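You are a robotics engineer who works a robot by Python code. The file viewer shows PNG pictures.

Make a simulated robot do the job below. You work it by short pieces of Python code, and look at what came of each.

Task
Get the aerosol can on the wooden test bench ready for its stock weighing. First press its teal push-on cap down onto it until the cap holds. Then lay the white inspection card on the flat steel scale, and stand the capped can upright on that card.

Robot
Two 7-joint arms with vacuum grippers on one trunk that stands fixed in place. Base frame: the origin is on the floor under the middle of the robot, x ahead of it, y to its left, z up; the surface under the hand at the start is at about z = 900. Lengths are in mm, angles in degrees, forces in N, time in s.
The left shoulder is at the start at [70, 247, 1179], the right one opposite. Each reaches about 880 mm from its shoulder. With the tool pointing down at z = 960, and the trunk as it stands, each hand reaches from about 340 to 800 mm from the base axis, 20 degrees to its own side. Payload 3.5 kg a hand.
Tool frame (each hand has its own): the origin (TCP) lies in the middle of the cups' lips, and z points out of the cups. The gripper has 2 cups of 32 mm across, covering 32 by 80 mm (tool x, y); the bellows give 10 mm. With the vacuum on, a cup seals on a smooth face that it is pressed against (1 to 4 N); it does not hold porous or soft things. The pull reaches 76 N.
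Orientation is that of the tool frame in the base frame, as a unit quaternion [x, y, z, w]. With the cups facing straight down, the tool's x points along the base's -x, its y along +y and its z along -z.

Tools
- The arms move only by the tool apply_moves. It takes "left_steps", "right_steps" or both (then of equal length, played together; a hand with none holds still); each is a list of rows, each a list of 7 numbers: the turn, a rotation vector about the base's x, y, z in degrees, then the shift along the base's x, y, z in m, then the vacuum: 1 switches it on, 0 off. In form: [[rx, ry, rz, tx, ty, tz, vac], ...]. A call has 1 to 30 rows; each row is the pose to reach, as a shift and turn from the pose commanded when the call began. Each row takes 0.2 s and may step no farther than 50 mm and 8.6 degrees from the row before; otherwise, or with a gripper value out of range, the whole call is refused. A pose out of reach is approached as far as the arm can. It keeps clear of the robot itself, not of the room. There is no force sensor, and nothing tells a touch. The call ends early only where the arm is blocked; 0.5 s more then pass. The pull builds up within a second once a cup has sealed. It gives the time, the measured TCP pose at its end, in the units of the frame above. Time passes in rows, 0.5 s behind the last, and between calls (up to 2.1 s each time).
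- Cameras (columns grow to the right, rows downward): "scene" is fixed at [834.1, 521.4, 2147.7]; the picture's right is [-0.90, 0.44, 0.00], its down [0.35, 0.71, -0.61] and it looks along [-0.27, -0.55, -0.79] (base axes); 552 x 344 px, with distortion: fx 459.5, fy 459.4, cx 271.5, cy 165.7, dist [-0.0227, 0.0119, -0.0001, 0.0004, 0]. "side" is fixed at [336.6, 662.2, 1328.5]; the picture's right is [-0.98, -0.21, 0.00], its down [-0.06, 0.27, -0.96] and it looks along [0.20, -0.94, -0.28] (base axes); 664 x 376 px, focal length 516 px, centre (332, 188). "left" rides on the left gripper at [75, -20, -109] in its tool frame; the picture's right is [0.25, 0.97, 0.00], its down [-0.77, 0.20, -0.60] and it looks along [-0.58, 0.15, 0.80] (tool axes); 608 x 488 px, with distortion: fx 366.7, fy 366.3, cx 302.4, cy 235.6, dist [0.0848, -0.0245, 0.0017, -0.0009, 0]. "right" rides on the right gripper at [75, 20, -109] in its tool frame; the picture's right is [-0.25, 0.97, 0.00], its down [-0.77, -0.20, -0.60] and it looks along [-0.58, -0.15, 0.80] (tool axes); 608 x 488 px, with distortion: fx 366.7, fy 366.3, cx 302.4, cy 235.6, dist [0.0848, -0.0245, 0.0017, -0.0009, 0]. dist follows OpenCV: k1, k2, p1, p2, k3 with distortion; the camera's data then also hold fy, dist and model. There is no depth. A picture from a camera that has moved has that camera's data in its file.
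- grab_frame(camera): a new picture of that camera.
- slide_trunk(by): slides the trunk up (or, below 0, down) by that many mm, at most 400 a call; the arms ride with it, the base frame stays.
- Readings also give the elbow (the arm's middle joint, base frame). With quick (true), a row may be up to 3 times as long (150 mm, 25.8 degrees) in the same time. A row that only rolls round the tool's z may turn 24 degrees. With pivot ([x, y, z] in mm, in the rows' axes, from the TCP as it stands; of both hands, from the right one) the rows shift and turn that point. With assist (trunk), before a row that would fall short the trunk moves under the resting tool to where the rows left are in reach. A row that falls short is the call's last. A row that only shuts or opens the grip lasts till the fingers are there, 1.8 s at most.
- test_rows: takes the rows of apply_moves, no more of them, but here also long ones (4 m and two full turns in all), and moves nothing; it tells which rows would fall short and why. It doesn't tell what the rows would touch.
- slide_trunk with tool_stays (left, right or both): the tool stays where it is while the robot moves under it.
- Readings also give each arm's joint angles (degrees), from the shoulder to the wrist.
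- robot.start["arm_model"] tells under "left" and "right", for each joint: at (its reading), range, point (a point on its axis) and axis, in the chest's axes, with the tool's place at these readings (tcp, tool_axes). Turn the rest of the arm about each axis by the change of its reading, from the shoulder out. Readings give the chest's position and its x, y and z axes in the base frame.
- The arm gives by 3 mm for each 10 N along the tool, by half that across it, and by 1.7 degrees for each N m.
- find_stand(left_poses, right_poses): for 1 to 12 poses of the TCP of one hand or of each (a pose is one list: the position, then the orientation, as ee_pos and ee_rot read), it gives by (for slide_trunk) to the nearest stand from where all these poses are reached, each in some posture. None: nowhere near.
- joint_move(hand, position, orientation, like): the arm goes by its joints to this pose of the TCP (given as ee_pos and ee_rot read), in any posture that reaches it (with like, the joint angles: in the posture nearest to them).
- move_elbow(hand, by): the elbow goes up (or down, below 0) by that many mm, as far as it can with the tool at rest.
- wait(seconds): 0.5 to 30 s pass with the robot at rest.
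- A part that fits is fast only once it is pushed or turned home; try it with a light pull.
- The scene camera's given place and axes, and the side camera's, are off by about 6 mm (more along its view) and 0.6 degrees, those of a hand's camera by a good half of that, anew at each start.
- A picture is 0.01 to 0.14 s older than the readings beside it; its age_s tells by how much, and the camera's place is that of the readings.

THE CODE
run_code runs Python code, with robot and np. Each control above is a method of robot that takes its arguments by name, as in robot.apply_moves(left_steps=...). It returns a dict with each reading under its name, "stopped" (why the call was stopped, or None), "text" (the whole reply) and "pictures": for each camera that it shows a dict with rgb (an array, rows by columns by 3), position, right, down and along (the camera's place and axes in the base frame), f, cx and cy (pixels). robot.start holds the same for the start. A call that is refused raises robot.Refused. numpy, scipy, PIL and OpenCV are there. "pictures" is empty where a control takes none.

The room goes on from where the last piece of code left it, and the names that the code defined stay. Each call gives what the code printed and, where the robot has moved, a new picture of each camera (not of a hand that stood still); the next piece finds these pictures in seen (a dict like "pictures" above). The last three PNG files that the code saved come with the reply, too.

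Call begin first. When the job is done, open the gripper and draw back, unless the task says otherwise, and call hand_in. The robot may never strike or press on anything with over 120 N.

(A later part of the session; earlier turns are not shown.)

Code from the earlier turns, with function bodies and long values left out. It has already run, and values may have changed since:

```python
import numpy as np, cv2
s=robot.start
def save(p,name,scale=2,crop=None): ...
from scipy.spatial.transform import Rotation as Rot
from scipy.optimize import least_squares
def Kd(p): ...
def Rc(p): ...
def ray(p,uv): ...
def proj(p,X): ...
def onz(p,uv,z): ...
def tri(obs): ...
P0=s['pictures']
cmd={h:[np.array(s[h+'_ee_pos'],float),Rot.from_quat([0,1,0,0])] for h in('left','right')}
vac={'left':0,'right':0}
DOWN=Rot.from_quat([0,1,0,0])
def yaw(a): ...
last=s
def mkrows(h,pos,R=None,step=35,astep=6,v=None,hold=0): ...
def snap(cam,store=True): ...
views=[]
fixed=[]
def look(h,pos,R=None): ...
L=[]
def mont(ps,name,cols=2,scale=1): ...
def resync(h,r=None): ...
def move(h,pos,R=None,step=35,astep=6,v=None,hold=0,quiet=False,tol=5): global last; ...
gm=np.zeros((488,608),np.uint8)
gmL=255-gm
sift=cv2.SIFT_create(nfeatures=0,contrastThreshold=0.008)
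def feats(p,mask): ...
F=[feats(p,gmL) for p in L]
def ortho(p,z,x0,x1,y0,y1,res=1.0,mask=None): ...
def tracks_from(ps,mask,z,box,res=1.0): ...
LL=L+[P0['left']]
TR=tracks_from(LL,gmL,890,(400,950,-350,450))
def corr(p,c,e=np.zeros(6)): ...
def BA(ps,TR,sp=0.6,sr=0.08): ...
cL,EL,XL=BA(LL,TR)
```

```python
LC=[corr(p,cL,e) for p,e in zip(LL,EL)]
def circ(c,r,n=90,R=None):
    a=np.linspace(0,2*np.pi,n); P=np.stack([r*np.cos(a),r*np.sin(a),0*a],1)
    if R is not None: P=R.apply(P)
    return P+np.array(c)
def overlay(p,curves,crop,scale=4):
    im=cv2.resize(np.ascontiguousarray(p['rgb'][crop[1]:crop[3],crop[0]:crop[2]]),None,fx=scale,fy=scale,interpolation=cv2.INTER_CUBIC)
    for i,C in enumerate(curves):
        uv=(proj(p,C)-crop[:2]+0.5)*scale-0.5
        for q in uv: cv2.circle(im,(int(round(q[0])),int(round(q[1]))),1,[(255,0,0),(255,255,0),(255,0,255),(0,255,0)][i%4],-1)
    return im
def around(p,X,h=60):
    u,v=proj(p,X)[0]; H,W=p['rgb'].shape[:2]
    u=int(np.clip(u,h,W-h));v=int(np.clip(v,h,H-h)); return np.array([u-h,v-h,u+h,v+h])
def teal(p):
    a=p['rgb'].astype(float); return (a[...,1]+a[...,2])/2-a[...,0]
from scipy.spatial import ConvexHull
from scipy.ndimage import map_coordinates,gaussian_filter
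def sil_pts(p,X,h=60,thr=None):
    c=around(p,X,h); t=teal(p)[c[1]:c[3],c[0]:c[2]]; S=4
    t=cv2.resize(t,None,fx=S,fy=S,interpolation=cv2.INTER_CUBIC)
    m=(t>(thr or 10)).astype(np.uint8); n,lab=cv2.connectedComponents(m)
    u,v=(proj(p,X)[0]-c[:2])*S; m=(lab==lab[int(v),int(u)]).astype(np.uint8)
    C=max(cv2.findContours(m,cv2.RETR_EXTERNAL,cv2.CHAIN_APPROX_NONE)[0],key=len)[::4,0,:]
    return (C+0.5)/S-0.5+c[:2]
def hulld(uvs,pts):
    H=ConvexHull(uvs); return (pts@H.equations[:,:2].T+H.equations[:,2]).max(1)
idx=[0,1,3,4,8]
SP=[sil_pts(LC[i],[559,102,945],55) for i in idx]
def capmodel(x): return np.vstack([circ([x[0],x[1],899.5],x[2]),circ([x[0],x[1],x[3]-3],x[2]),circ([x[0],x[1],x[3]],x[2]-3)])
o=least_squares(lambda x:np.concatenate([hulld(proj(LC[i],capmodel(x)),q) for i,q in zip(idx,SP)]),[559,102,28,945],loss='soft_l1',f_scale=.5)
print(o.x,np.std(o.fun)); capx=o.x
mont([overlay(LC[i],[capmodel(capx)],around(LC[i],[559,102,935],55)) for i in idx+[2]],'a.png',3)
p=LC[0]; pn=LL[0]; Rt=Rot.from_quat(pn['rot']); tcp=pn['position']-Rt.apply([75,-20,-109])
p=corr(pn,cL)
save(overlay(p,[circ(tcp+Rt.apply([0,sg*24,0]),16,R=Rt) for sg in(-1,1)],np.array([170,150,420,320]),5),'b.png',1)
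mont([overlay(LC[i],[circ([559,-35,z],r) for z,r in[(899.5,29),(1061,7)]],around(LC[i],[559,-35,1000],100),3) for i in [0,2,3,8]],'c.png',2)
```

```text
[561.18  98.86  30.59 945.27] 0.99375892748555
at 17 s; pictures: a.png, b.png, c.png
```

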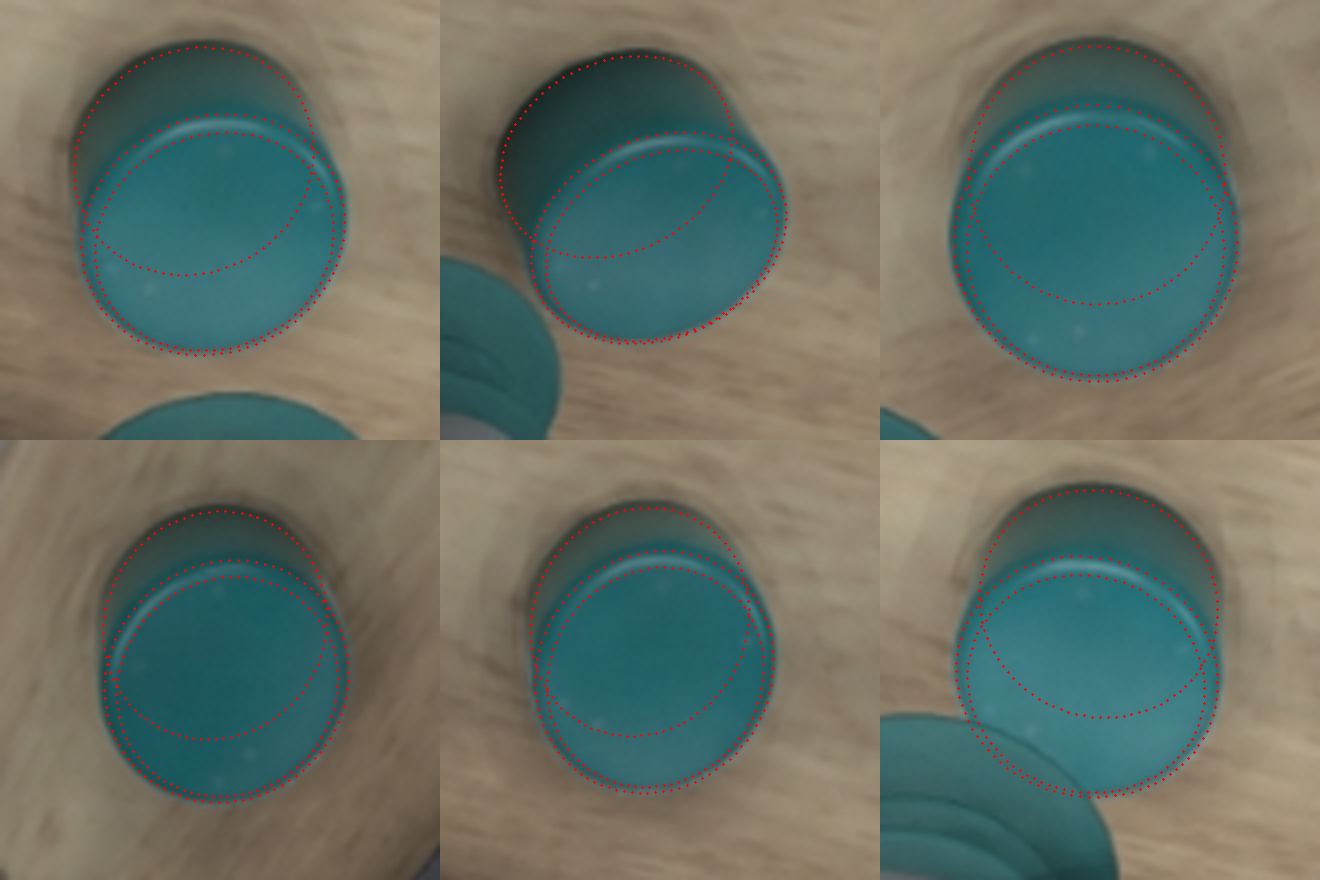

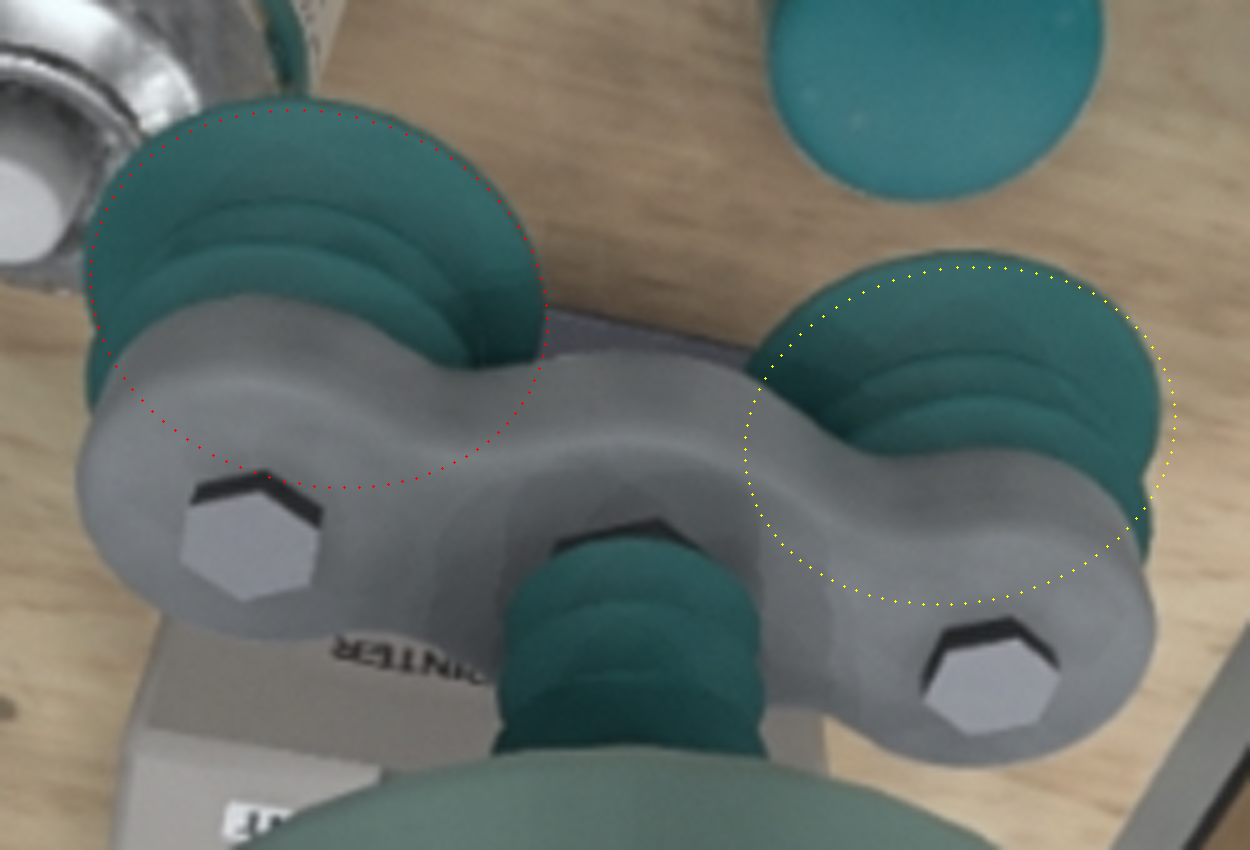

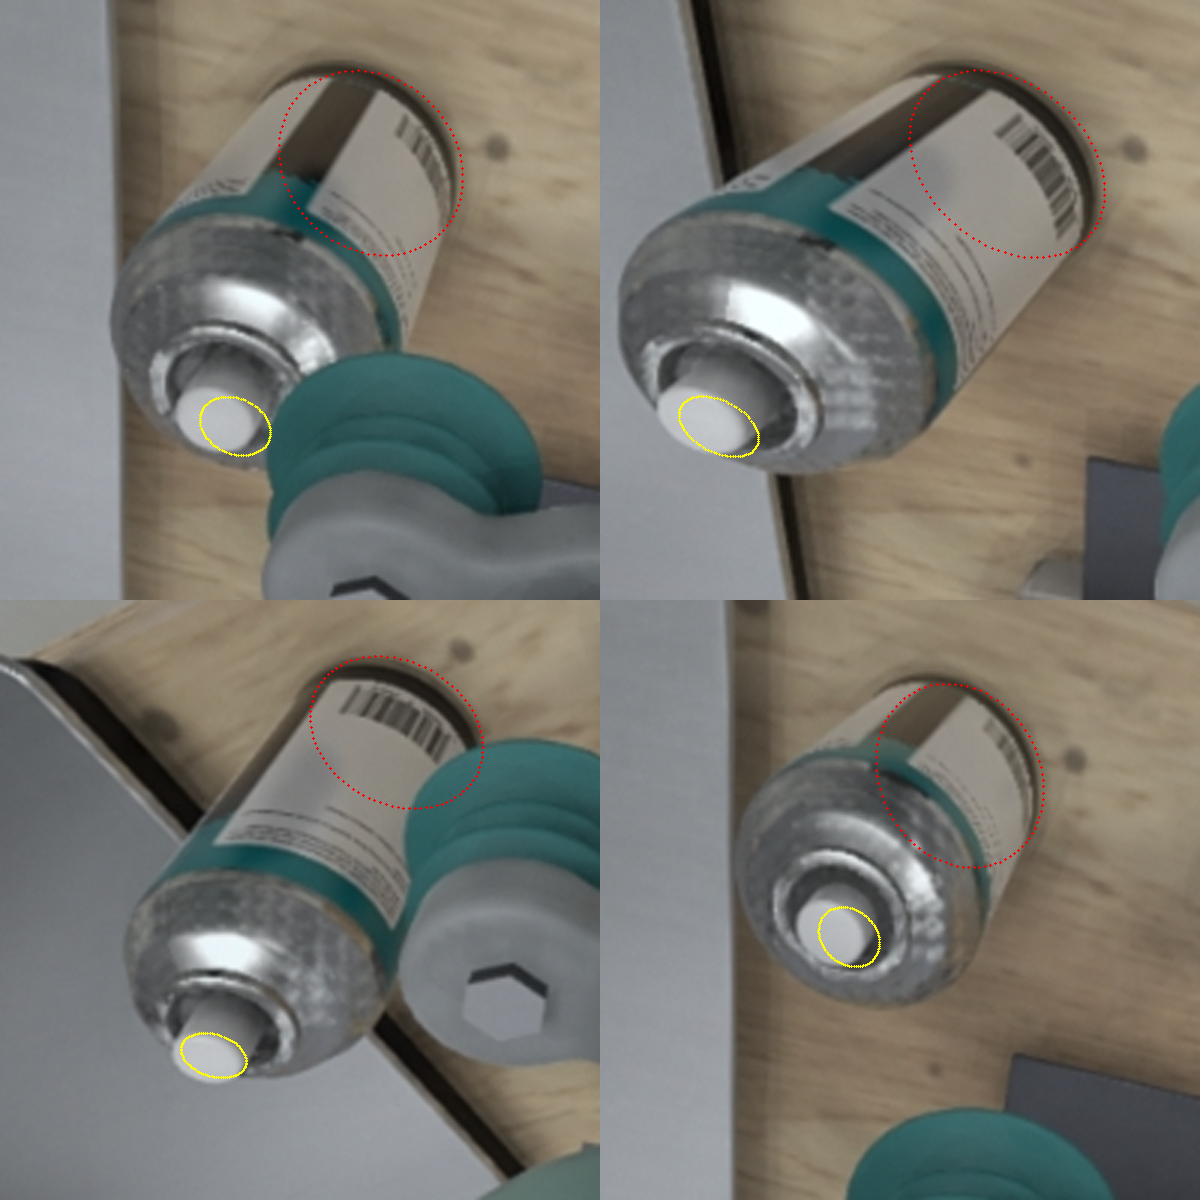

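```python
def edge_search(img,uv,nrm,w=4,sign=0):
    ts=np.arange(-w,w+.01,.1); out=[];st=[]
    ch=[img] if img.ndim==2 else [img[...,k] for k in range(3)]
    for q,n in zip(uv,nrm):
        t=np.array([-n[1],n[0]]); g=0
        for c in ch:
            prof=np.mean([map_coordinates(c,[q[1]+ts*n[1]+o*t[1],q[0]+ts*n[0]+o*t[0]],order=1,mode='nearest') for o in(-1,0,1)],0)
            d=np.gradient(gaussian_filter(prof,7,mode='nearest'))*10
            g=g+(d*d if sign==0 else d*sign)
        k=np.argmax(g); out.append(q+ts[k]*n); st.append(g[k] if 2<k<len(ts)-3 else 0)
    return np.array(out),np.array(st)
def normals(uv):
    t=np.gradient(uv,axis=0); t/=np.linalg.norm(t,axis=1,keepdims=True); return np.stack([t[:,1],-t[:,0]],1)
# nominal camera in the tool frame
pn=P0['left']; Rt=Rot.from_quat(s['left_ee_rot'])
Rct=np.mean([Rc(p)@Rot.from_quat(p['rot']).as_matrix() for p in L],0)
camT=dict(pn); camT['right'],camT['down'],camT['along']=Rct; camT['position']=np.array([75,-20,-109.])
print(Rc(camT))
med=np.median(np.array([p['rgb'].astype(float) for p in L]),0)
cupobs=[]
for sg,(a0,a1) in((-1,(-80,85)),(1,(-85,50))):
    a=np.radians(np.linspace(a0,a1,25)); C=np.stack([16*np.cos(a),sg*24+16*np.sin(a),0*a],1)
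    uv=proj(corr(camT,cL),C); n=normals(uv); e,stg=edge_search(med,uv,n,5)
    ok=stg>0; cupobs.append((C[ok],e[ok],n[ok])); print(((e-uv)*n).sum(1))
def cupres(c): return np.concatenate([((proj(corr(camT,c),C)-e)*n).sum(1) for C,e,n in cupobs])
o=least_squares(lambda t:cupres(np.r_[cL[:3],t]),cL[3:],loss='soft_l1',f_scale=.3);print(o.x,np.std(o.fun))
```

```text
[[ 0.25  0.97  0.  ]
 [-0.77  0.2  -0.6 ]
 [-0.58  0.15  0.8 ]]
[ 2.6  2.5  2.8  2.9  3.1  3.1  3.2  3.3  3.   3.1  2.7  2.7  2.4  2.1
  1.9  1.4  1.4  1.3  0.5  0.1 -0.2 -0.7 -1.  -1.3 -1.7]
[ 4.4  4.5  4.5  4.5  4.5  4.6  4.5  4.5  4.4  4.1  3.8  3.7  3.3  2.9
  2.5  2.   1.6  0.9  0.5  0.1 -0.7 -1.1 -1.9 -2.2 -2.8]
[ 2.67  0.9  -3.32] 0.33513762518515505
at 17 s; pictures: none, as the robot has not moved
```

```python
def BA(ps,TR,extra=None,sp=0.6,sr=0.08):
    X0=np.array([tri([(ps[i],uv) for i,uv in t])[0] for t in TR]); n=len(ps)
    oi=np.array([i for t in TR for i,_ in t]); oj=np.array([j for j,t in enumerate(TR) for _ in t]); ouv=np.array([uv for t in TR for _,uv in t])
    def f(x):
        c=x[:6];E=x[6:6+6*n].reshape(n,6);X=x[6+6*n:].reshape(-1,3)
        r=np.zeros_like(ouv)
        for i in range(n):
            m=oi==i
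            if m.any(): r[m]=proj(corr(ps[i],c,E[i]),X[oj[m]])-ouv[m]
        r=r/0.4; nr=np.linalg.norm(r,axis=1,keepdims=True)+1e-9; r=r*np.sqrt(2*np.log1p(nr**2/2))/nr
        return np.r_[r.ravel(),c/np.array([.35]*3+[3.5]*3),(E/np.array([sr]*3+[sp]*3)).ravel(),extra(c) if extra else []]
    x=np.r_[np.zeros(6+6*n),X0.ravel()]
    m=len(f(x)); N=6+6*n
    for it in range(40):
        r=f(x); J=np.zeros((m,len(x)))
        for k in range(N):
            d=np.zeros(len(x));d[k]=1e-4;J[:,k]=(f(x+d)-r)/1e-4
        for a in range(3):
            d=np.zeros(len(x));d[N+a::3]=1e-4;g=(f(x+d)-r)/1e-4
            rr=np.arange(2*len(oj)); J[rr,N+3*np.repeat(oj,2)+a]=g[rr]
        H=J.T@J; dx=-np.linalg.solve(H+1e-4*np.eye(len(x)),J.T@r); t=1
        while (f(x+t*dx)**2).sum()>(r**2).sum() and t>1e-3: t/=2
        x=x+t*dx
        if np.abs(t*dx[:N]).max()<2e-3: break
    C=np.linalg.inv(H+1e-4*np.eye(len(x)))
    r=f(x); print('it',it,'rms',np.sqrt((r[:2*len(oj)]**2).mean()),'c',x[:6],'sd',np.sqrt(np.diag(C)[:6]))
    return x[:6],x[6:N].reshape(n,6),x[N:].reshape(-1,3)
cL,EL,XL=BA(LL,TR,lambda c:cupres(c)/2.5)
LC=[corr(p,cL,e) for p,e in zip(LL,EL)]
m=abs(XL[:,2]-899)<6; zT=np.median(XL[m,2]); print('table',zT,np.linalg.lstsq(np.c_[XL[m,:2]-[560,30],np.ones(m.sum())],XL[m,2],rcond=None)[0])
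# cap: colour edges along the silhouette
def hull_curve(uv,n=70):
    H=ConvexHull(uv); q=uv[H.vertices]; q=np.vstack([q,q[:1]]); d=np.r_[0,np.cumsum(np.linalg.norm(np.diff(q,axis=0),axis=1))]
    t=np.linspace(0,d[-1],n,endpoint=False); return np.stack([np.interp(t,d,q[:,0]),np.interp(t,d,q[:,1])],1)
def capmodel(x): return np.vstack([circ([x[0],x[1],zT],x[2]),circ([x[0],x[1],x[3]-3],x[2]),circ([x[0],x[1],x[3]-.9],x[2]-.9),circ([x[0],x[1],x[3]],x[2]-3)])
x=capx
for it in range(2):
    SP=[]
    for i in idx:
        uv=hull_curve(proj(LC[i],capmodel(x))); e,stg=edge_search(LC[i]['rgb'].astype(float),uv,normals(uv),3.5); SP.append(e[stg>0])
    o=least_squares(lambda x:np.concatenate([hulld(proj(LC[i],capmodel(x)),q) for i,q in zip(idx,SP)]),x,loss='soft_l1',f_scale=.5); x=o.x;print(x,np.std(o.fun))
capx=x
# nozzle top from hand-picked centres
noz=[]
for i,(a,b) in zip([0,2,3,8],[(217,419),(706-600,421),(209,1056-600),(832,932-600)]):
    if i==8:a-=600
    c=around(corr(LL[i],np.array([0.02,0.15,-0.09,1.71,-0.48,-0.93]),EL[i]),[559,-35,1000],100)
    noz.append((LC[i],(np.array([a,b])+.5)/3-.5+c[:2]))
Xn,e=tri(noz);print(Xn,e)
mont([overlay(LC[i],[circ([Xn[0],Xn[1],z],r) for z,r in[(zT,30),(Xn[2],8),(1020,30),(1046,15)]],around(LC[i],[559,-35,1000],100),3) for i in [0,2,3,8,7,5]],'c.png',3)
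```

```text
it 21 rms 0.5604024122413734 c [-0.    0.26 -0.14  2.79  0.87 -2.85] sd [0.07 0.1  0.14 0.34 0.27 0.91]
table 900.7166874585776 [  0.    -0.   901.17]
[560.49  99.04  31.7  944.86] 0.63770197755774
[560.5   99.06  31.76 944.71] 0.5022565680236492
[ 560.29  -39.37 1059.13] [array([-0.2,  0.5]), array([-0.3, -0. ]), array([-0.1, -0.6]), array([0.1, 0.2])]
at 17 s; pictures: c.png
```

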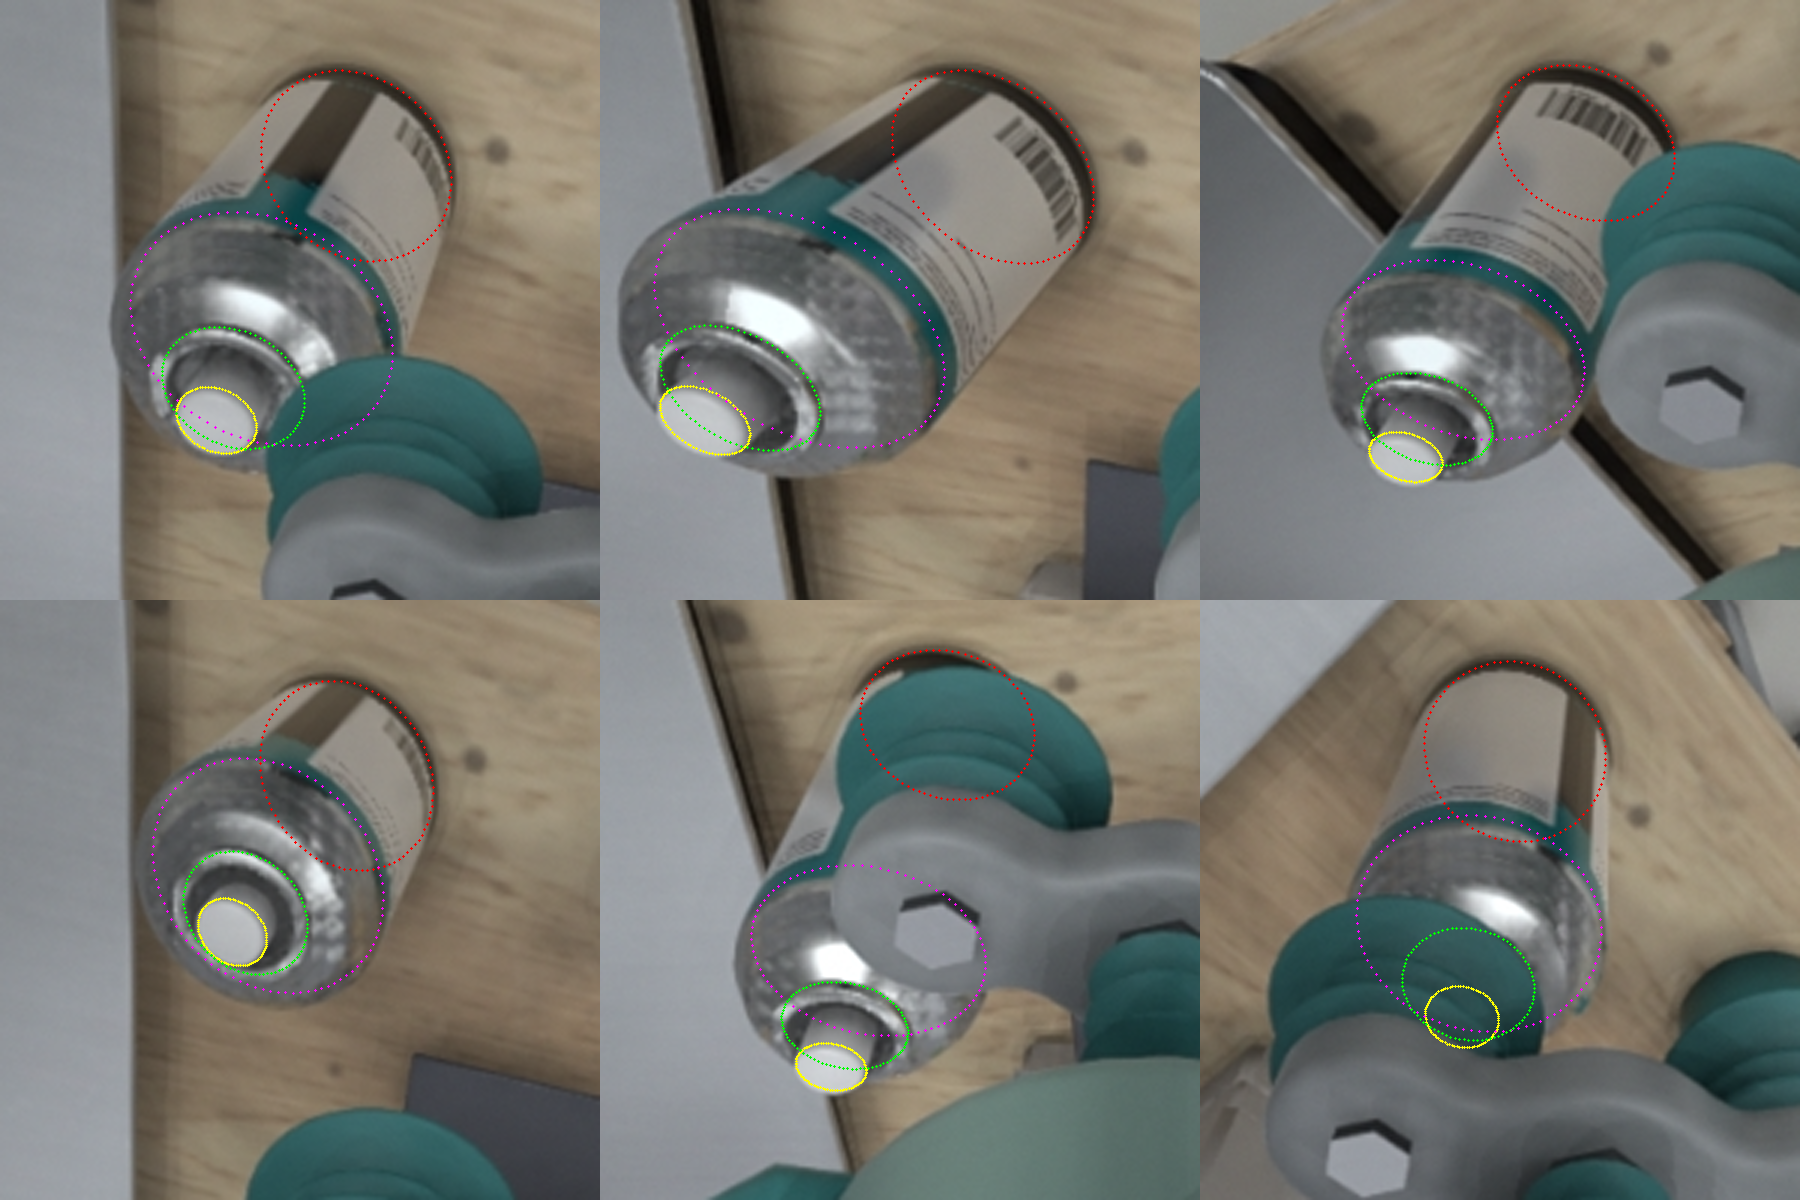

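```python
CAP=np.array([560.5,99.06,944.7]); CAN=np.array([560.3,-39.4])
tgt=np.array([CAP[0],CAP[1]+24,1120])
print(robot.test_rows(left_steps=mkrows('left',tgt,yaw(0))[0])['text'])
move('left',tgt,yaw(0))
t2=np.array([CAP[0],CAP[1]+24,975])
print(robot.test_rows(left_steps=mkrows('left',t2,yaw(0))[0])['text'])
move('left',t2,yaw(0),step=25,hold=2)
print(last['text'])
p,_=snap('left'); pc=corr(p,cL)
print('tcp from cam',p['position']-Rot.from_quat(last['left_ee_rot']).apply([75,-20,-109]))
save(overlay(pc,[capmodel(capx)],np.array([100,40,420,320]),4),'a.png',1)
```

```text
every row is in reach
left cmd [ 560.5   123.06 1120.  ] meas [559.8, 121.4, 1120.6] d [-0.7  -1.66  0.6 ] rot err [ 0.    0.11 -0.34] stopped None
every row is in reach
left cmd [560.5  123.06 975.  ] meas [560.2, 120.9, 973.7] d [-0.3  -2.16 -1.3 ] rot err [ 0.11  0.   -0.34] stopped None
time: 21.0
left_ee_pos: [560.2, 120.9, 973.7]
left_ee_rot: [0.003, 1.0, 0.001, 0.0]
left_joint angles: [128.8, 5.4, 34.0, 95.2, 35.9, -34.4, -3.3]
left_elbow: [365.0, 262.0, 1382.7]
right_ee_pos: [500.9, -428.9, 1251.8]
right_ee_rot: [0.0, 1.0, 0.0, 0.0]
right_joint angles: [159.2, 2.3, -35.4, 87.0, -34.0, -71.7, -1.6]
right_elbow: [219.3, -279.2, 1503.0]
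left joints allow a turn about the tool's z of: [190.0, -190.0]
trunk travel left (down, up): [-675.0, 165.0]
chest position: [0.6, 0.0, 1178.4]
chest axes: [[1.0, 0.0, -0.0004], [0.0, 1.0, 0.0001], [0.0004, -0.0001, 1.0]]
tcp from cam [559.52 122.57 973.34]
at 21 s; pictures: scene, left, side, a.png
```

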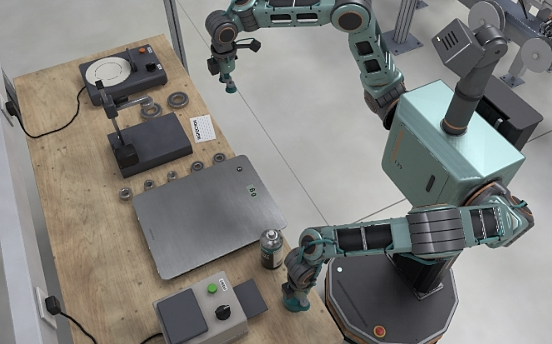

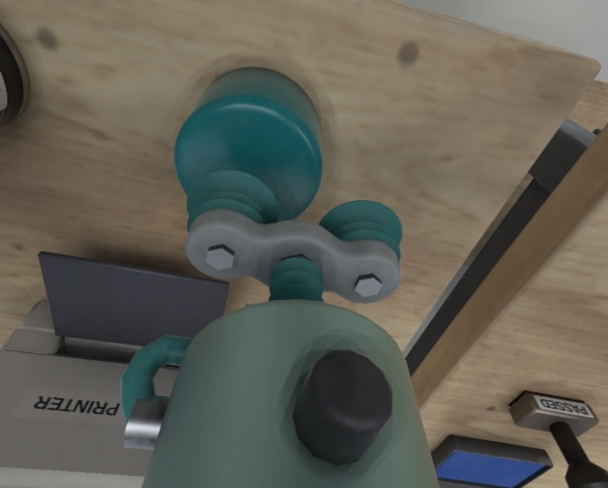

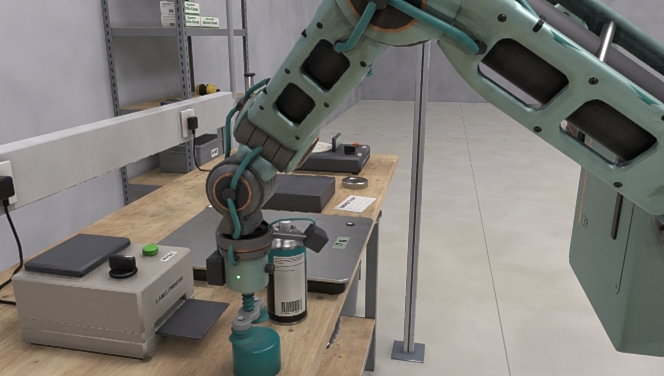

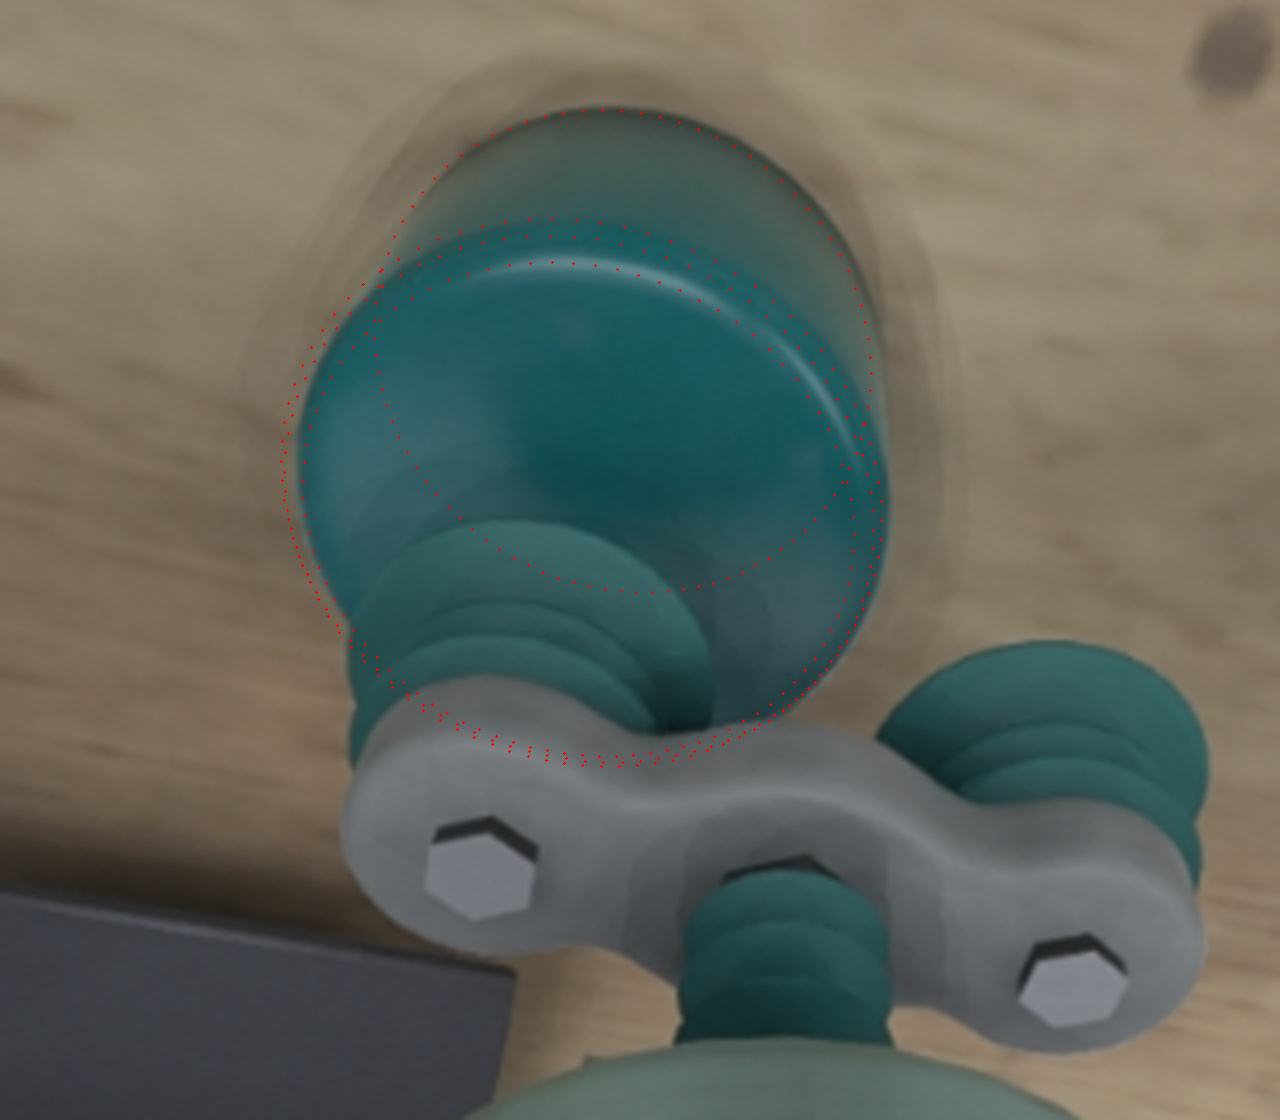

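```python
cmd['left'][0]=cmd['left'][0]+np.array([-.5,-1.6,-.6]); cmd['left'][1]=Rot.from_rotvec([0.05,0.03,-0.34],degrees=True)*cmd['left'][1]
move('left',[CAP[0],CAP[1]+24,951],yaw(0),step=12,hold=2)
pa,_=snap('left')
move('left',[CAP[0],CAP[1]+24,941.5],step=3,hold=1)
move('left',[CAP[0],CAP[1]+24,941.5],v=1,hold=6)
print(last['text'])
pb,_=snap('left')
mont([overlay(corr(q,cL),[capmodel(capx)],np.array([130,80,420,320]),3) for q in (pa,pb)],'a.png')
```

```text
left cmd [560.5  123.06 951.  ] meas [559.9, 125.0, 952.1] d [-0.6   1.94  1.1 ] rot err [0.   0.   0.11] stopped None
left cmd [560.5  123.06 941.5 ] meas [559.6, 124.9, 944.0] d [-0.9   1.84  2.5 ] rot err [-0.11  0.    0.11] stopped None
left cmd [560.5  123.06 941.5 ] meas [559.7, 124.9, 944.4] d [-0.8   1.84  2.9 ] rot err [-1.15 -0.11  0.11] stopped None
time: 25.3
left_ee_pos: [559.7, 124.9, 944.4]
left_ee_rot: [-0.001, 1.0, -0.01, 0.001]
left_joint angles: [125.1, 6.0, 33.2, 95.1, 34.1, -30.9, -3.0]
left_elbow: [378.7, 267.6, 1364.2]
right_ee_pos: [500.4, -428.8, 1252.0]
right_ee_rot: [0.0, 1.0, 0.0, 0.0]
right_joint angles: [159.3, 2.3, -35.4, 87.0, -34.0, -71.7, -1.6]
right_elbow: [219.3, -279.2, 1503.0]
left joints allow a turn about the tool's z of: [190.0, -190.0]
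trunk travel left (down, up): [-675.0, 165.0]
chest position: [0.2, 0.1, 1178.4]
chest axes: [[1.0, 0.0, 0.0], [0.0, 1.0, 0.0], [0.0, 0.0, 1.0]]
at 25 s; pictures: scene, left, side, a.png
```

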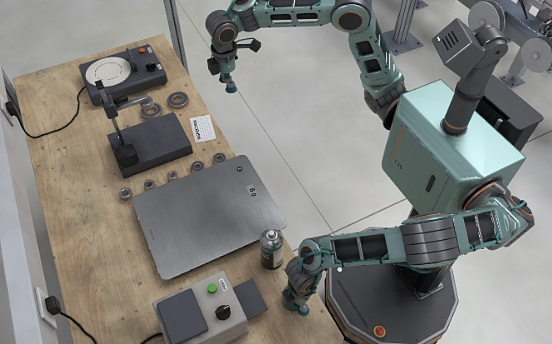

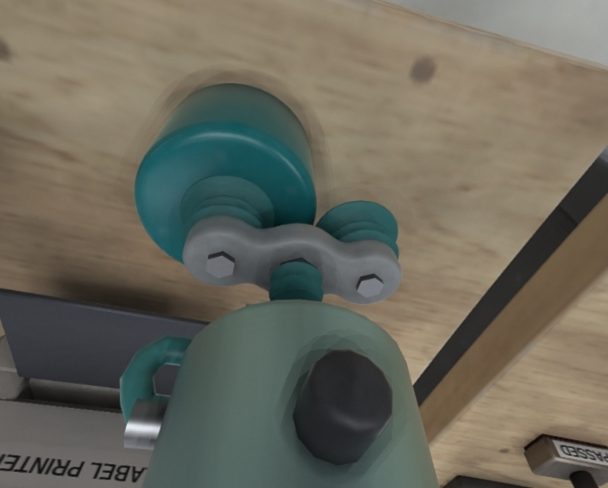

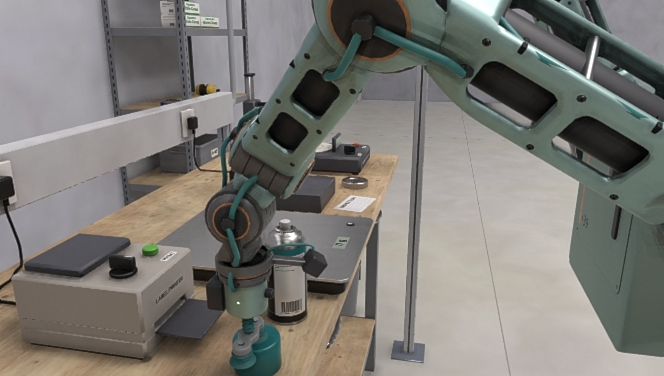

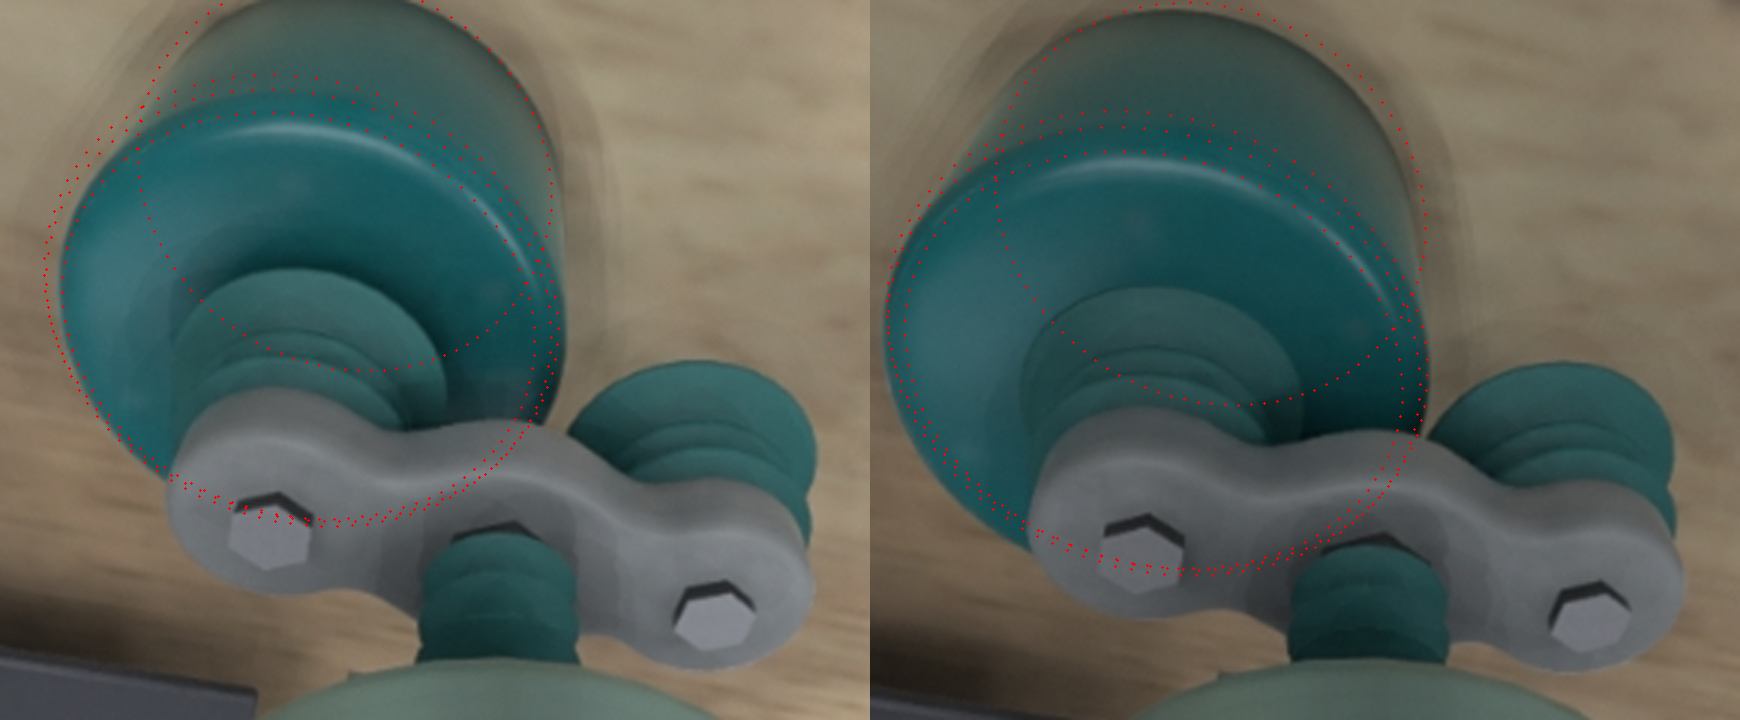

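```python
move('left',[CAP[0],CAP[1]+24,965],step=5,hold=2)
pa,_=snap('left')
move('left',[CAP[0],CAP[1]+24,1010],step=12,hold=2)
print(last['text'])
pb,_=snap('left'); ps,_=snap('side')
save(ps,'a.png',4,(200,200,360,376))
```

```text
left cmd [560.5  123.06 965.  ] meas [559.8, 124.7, 966.3] d [-0.7   1.64  1.3 ] rot err [ 0.   -0.11  0.46] stopped None
left cmd [ 560.5   123.06 1010.  ] meas [559.9, 124.5, 1011.2] d [-0.6   1.44  1.2 ] rot err [-0.23  0.    0.34] stopped None
time: 28.6
left_ee_pos: [559.9, 124.5, 1011.2]
left_ee_rot: [-0.003, 1.0, -0.002, 0.0]
left_joint angles: [132.2, 6.4, 35.4, 94.8, 38.4, -38.2, -4.2]
left_elbow: [350.8, 265.3, 1397.9]
right_ee_pos: [500.8, -428.8, 1251.8]
right_ee_rot: [0.0, 1.0, 0.0, 0.0]
right_joint angles: [159.2, 2.3, -35.4, 87.0, -34.0, -71.7, -1.6]
right_elbow: [219.3, -279.2, 1503.0]
left joints allow a turn about the tool's z of: [190.0, -190.0]
trunk travel left (down, up): [-675.0, 165.0]
chest position: [0.6, 0.1, 1178.6]
chest axes: [[1.0, 0.0, -0.0003], [0.0, 1.0, 0.0], [0.0003, 0.0, 1.0]]
at 29 s; pictures: scene, left, side, a.png
```

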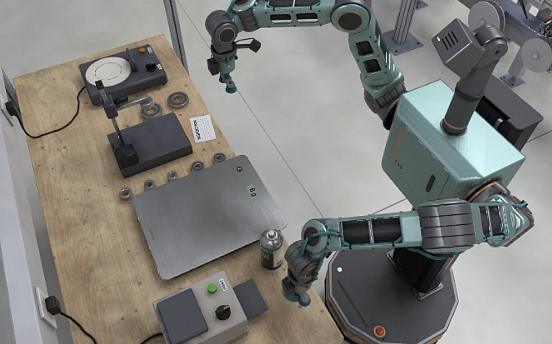

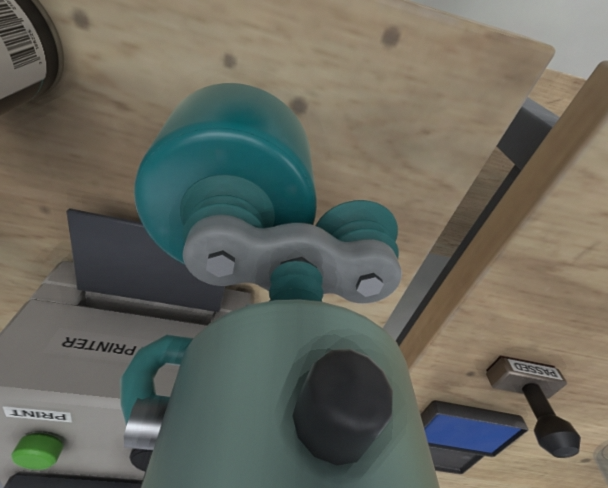

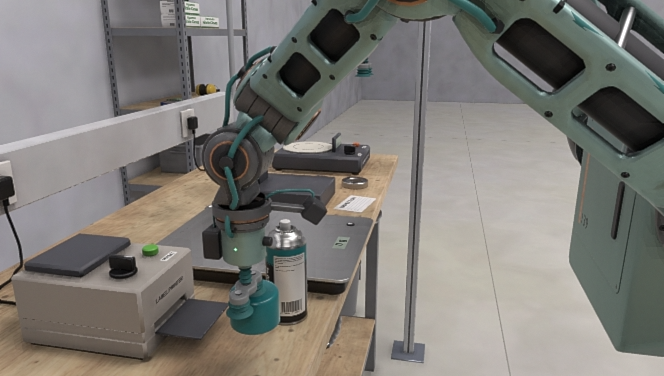

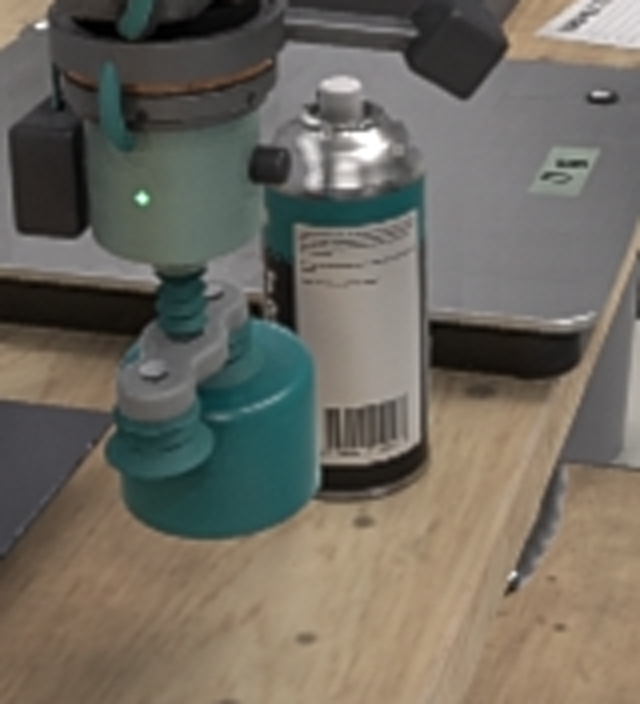

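```python
move('left',[CAP[0],CAP[1]+24,1130],step=20,hold=2)
ph,_=snap('left'); ps,_=snap('side'); rh=last
def capshape(r=31.6,h=44.2,fil=3.5):
    return np.vstack([circ([0,0,-h],r,120)]+[circ([0,0,-fil+fil*np.sin(a)],r-fil+fil*np.cos(a),120) for a in np.radians([0,25,50,75,90])])
def cappose(x,**k): return Rot.from_rotvec([x[3],x[4],0],degrees=True).apply(capshape(**k))+x[:3]
def fitcap(p,x0,excl,free=(0,1,2,3,4),w=4,**k):
    x=np.array(x0,float); free=list(free)
    for it in range(3):
        uv=hull_curve(proj(p,cappose(x,**k)),120); n=normals(uv); ok=~excl(uv)
        e,stg=edge_search(p['rgb'].astype(float),uv[ok],n[ok],w if it==0 else 2.5); e=e[stg>0]
        def f(y):
            z=x.copy();z[free]=y; return hulld(proj(p,cappose(z,**k)),e)
        o=least_squares(f,x[free],loss='soft_l1',f_scale=.3); x[free]=o.x
    return x,np.std(o.fun),e
exL=lambda uv:(uv[:,1]>205)&(uv[:,0]>250)|(uv[:,1]>245)
pc=corr(ph,cL); Rt=Rot.from_quat(rh['left_ee_rot']); tcp=ph['position']-Rt.apply([75,-20,-109])
print('tcp',tcp,rh['left_ee_pos'])
for fil in (2.5,3.5,4.5):
    x,sd,e=fitcap(pc,np.r_[tcp+[0,-24,3],0,0],exL,w=7,fil=fil); print(fil,x,x[:3]-tcp,sd)
save(overlay(pc,[cappose(x,fil=4.5)],np.array([120,60,420,320]),4),'a.png',1)
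save(ps,'b.png',5,(200,120,340,260))
```

```text
left cmd [ 560.5   123.06 1130.  ] meas [559.6, 124.1, 1130.8] d [-0.9   1.04  0.8 ] rot err [-0.11  0.    0.46] stopped None
tcp [ 561.94  124.28 1129.66] [559.6, 124.1, 1130.8]
2.5 [ 561.79   98.67 1132.17   -3.27   -0.69] [ -0.15 -25.61   2.52] 0.46452515894026125
3.5 [ 561.8    98.67 1132.86   -3.19   -0.4 ] [ -0.14 -25.62   3.2 ] 0.4112107210179522
4.5 [ 561.77   98.68 1133.53   -3.16   -0.22] [ -0.17 -25.61   3.87] 0.3927848514543793
at 30 s; pictures: scene, left, side, a.png, b.png
```

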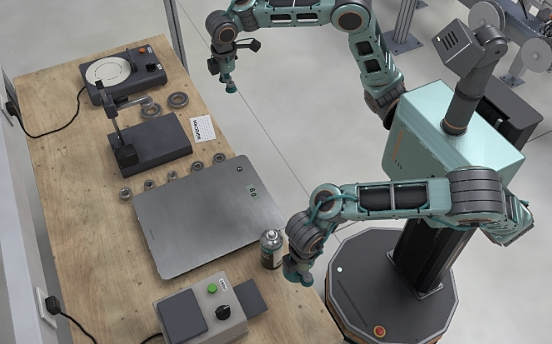

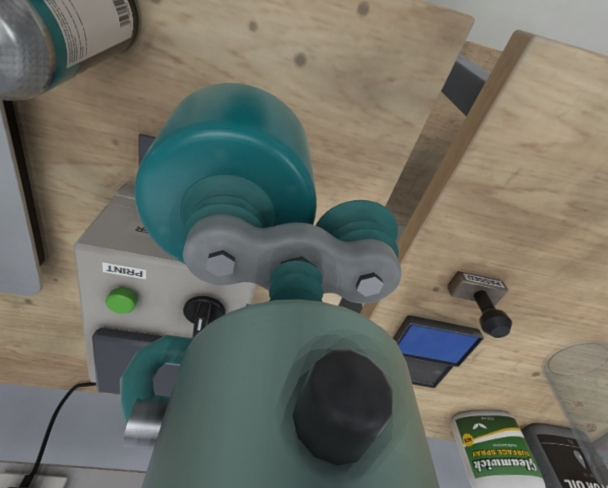

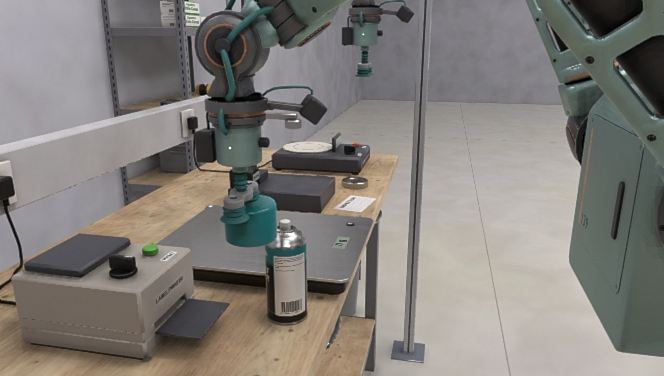

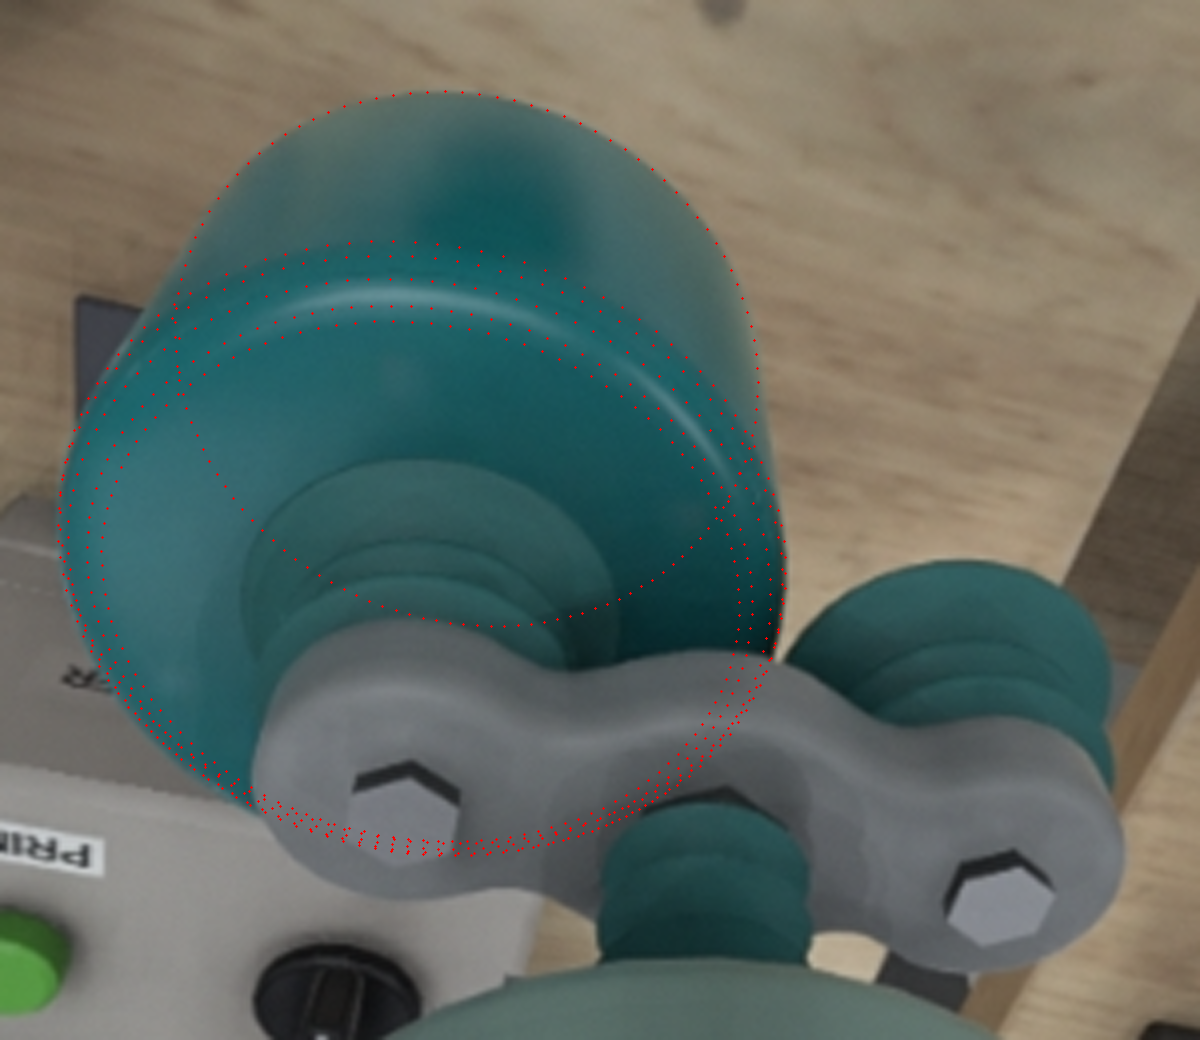

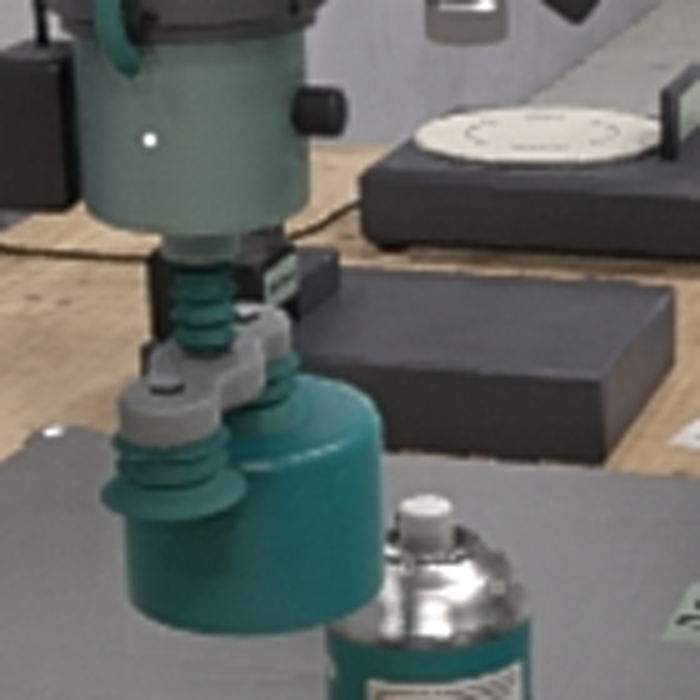

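```python
lv=[v for v in views if v['cam']=='left']
for v in lv[8:]:
    tcp_=v['position']-DOWN.apply([75,-20,-109])
    z0=944.7 if tcp_[2]<960 or 970<tcp_[2]<980 else tcp_[2]+3
    ex=(lambda uv:(uv[:,1]>165)&(uv[:,0]>170)&(uv[:,0]<290)|(uv[:,1]>205)) if 970<tcp_[2]<980 else (lambda uv:(uv[:,1]>200)&(uv[:,0]>250)|(uv[:,1]>232))
    x,sd,e=fitcap(corr(v,cL),[560.5,99.2,z0,0,0],ex,w=7,fil=4); print(tcp_,x,sd)
```

```text
[559.4 122.8 973.3] [561.09 100.06 944.15   0.14   2.15] 0.5255698203968517
[561.8 125.1 952.3] [562.42 100.69 946.04   0.08   2.51] 0.5899951297313928
[560.9 127.3 942.6] [561.49  99.93 946.78  -3.68   0.77] 0.5398992419706184
[560.2 124.  964.8] [560.83  98.8  968.39  -2.55   0.3 ] 0.4709477224362017
[ 561.9  123.9 1010.4] [ 562.15   98.65 1013.92   -2.89    0.29] 0.4601280165670221
[ 562.1  123.9 1129.7] [ 561.72   98.61 1132.84   -3.12   -0.54] 0.3632464046036681
at 30 s; pictures: none, as the robot has not moved
```

```python
RL=Rot.from_rotvec([3.1,0,0],degrees=True)*yaw(0)
tg=np.array([560.3,-14.8,1122])
print(robot.test_rows(left_steps=mkrows('left',tg,RL)[0])['text'])
move('left',tg,RL,step=20,hold=3)
ph,_=snap('left'); ps,_=snap('side'); rh=last
pc=corr(ph,cL)
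exL=lambda uv:(uv[:,1]>200)&(uv[:,0]>250)|(uv[:,1]>240)
x,sd,e=fitcap(pc,[560.5,-39.4,1124,0,0],exL,w=7,fil=4); print(x,sd)
canc=[circ([*CAN,z],r) for z,r in[(zT,31.5),(1024,31.8)]]
save(overlay(pc,[cappose(x,fil=4)]+canc,np.array([100,0,420,300]),4),'a.png',1)
save(ps,'b.png',5,(220,120,360,340))
```

```text
every row is in reach
left cmd [ 560.3  -14.8 1122. ] meas [559.5, -14.3, 1123.6] d [-0.8  0.5  1.6] rot err [-0.35 -0.01  0.23] stopped None
[ 559.63  -38.98 1124.57   -0.83   -0.17] 0.6021629956079032
at 33 s; pictures: scene, left, side, a.png, b.png
```

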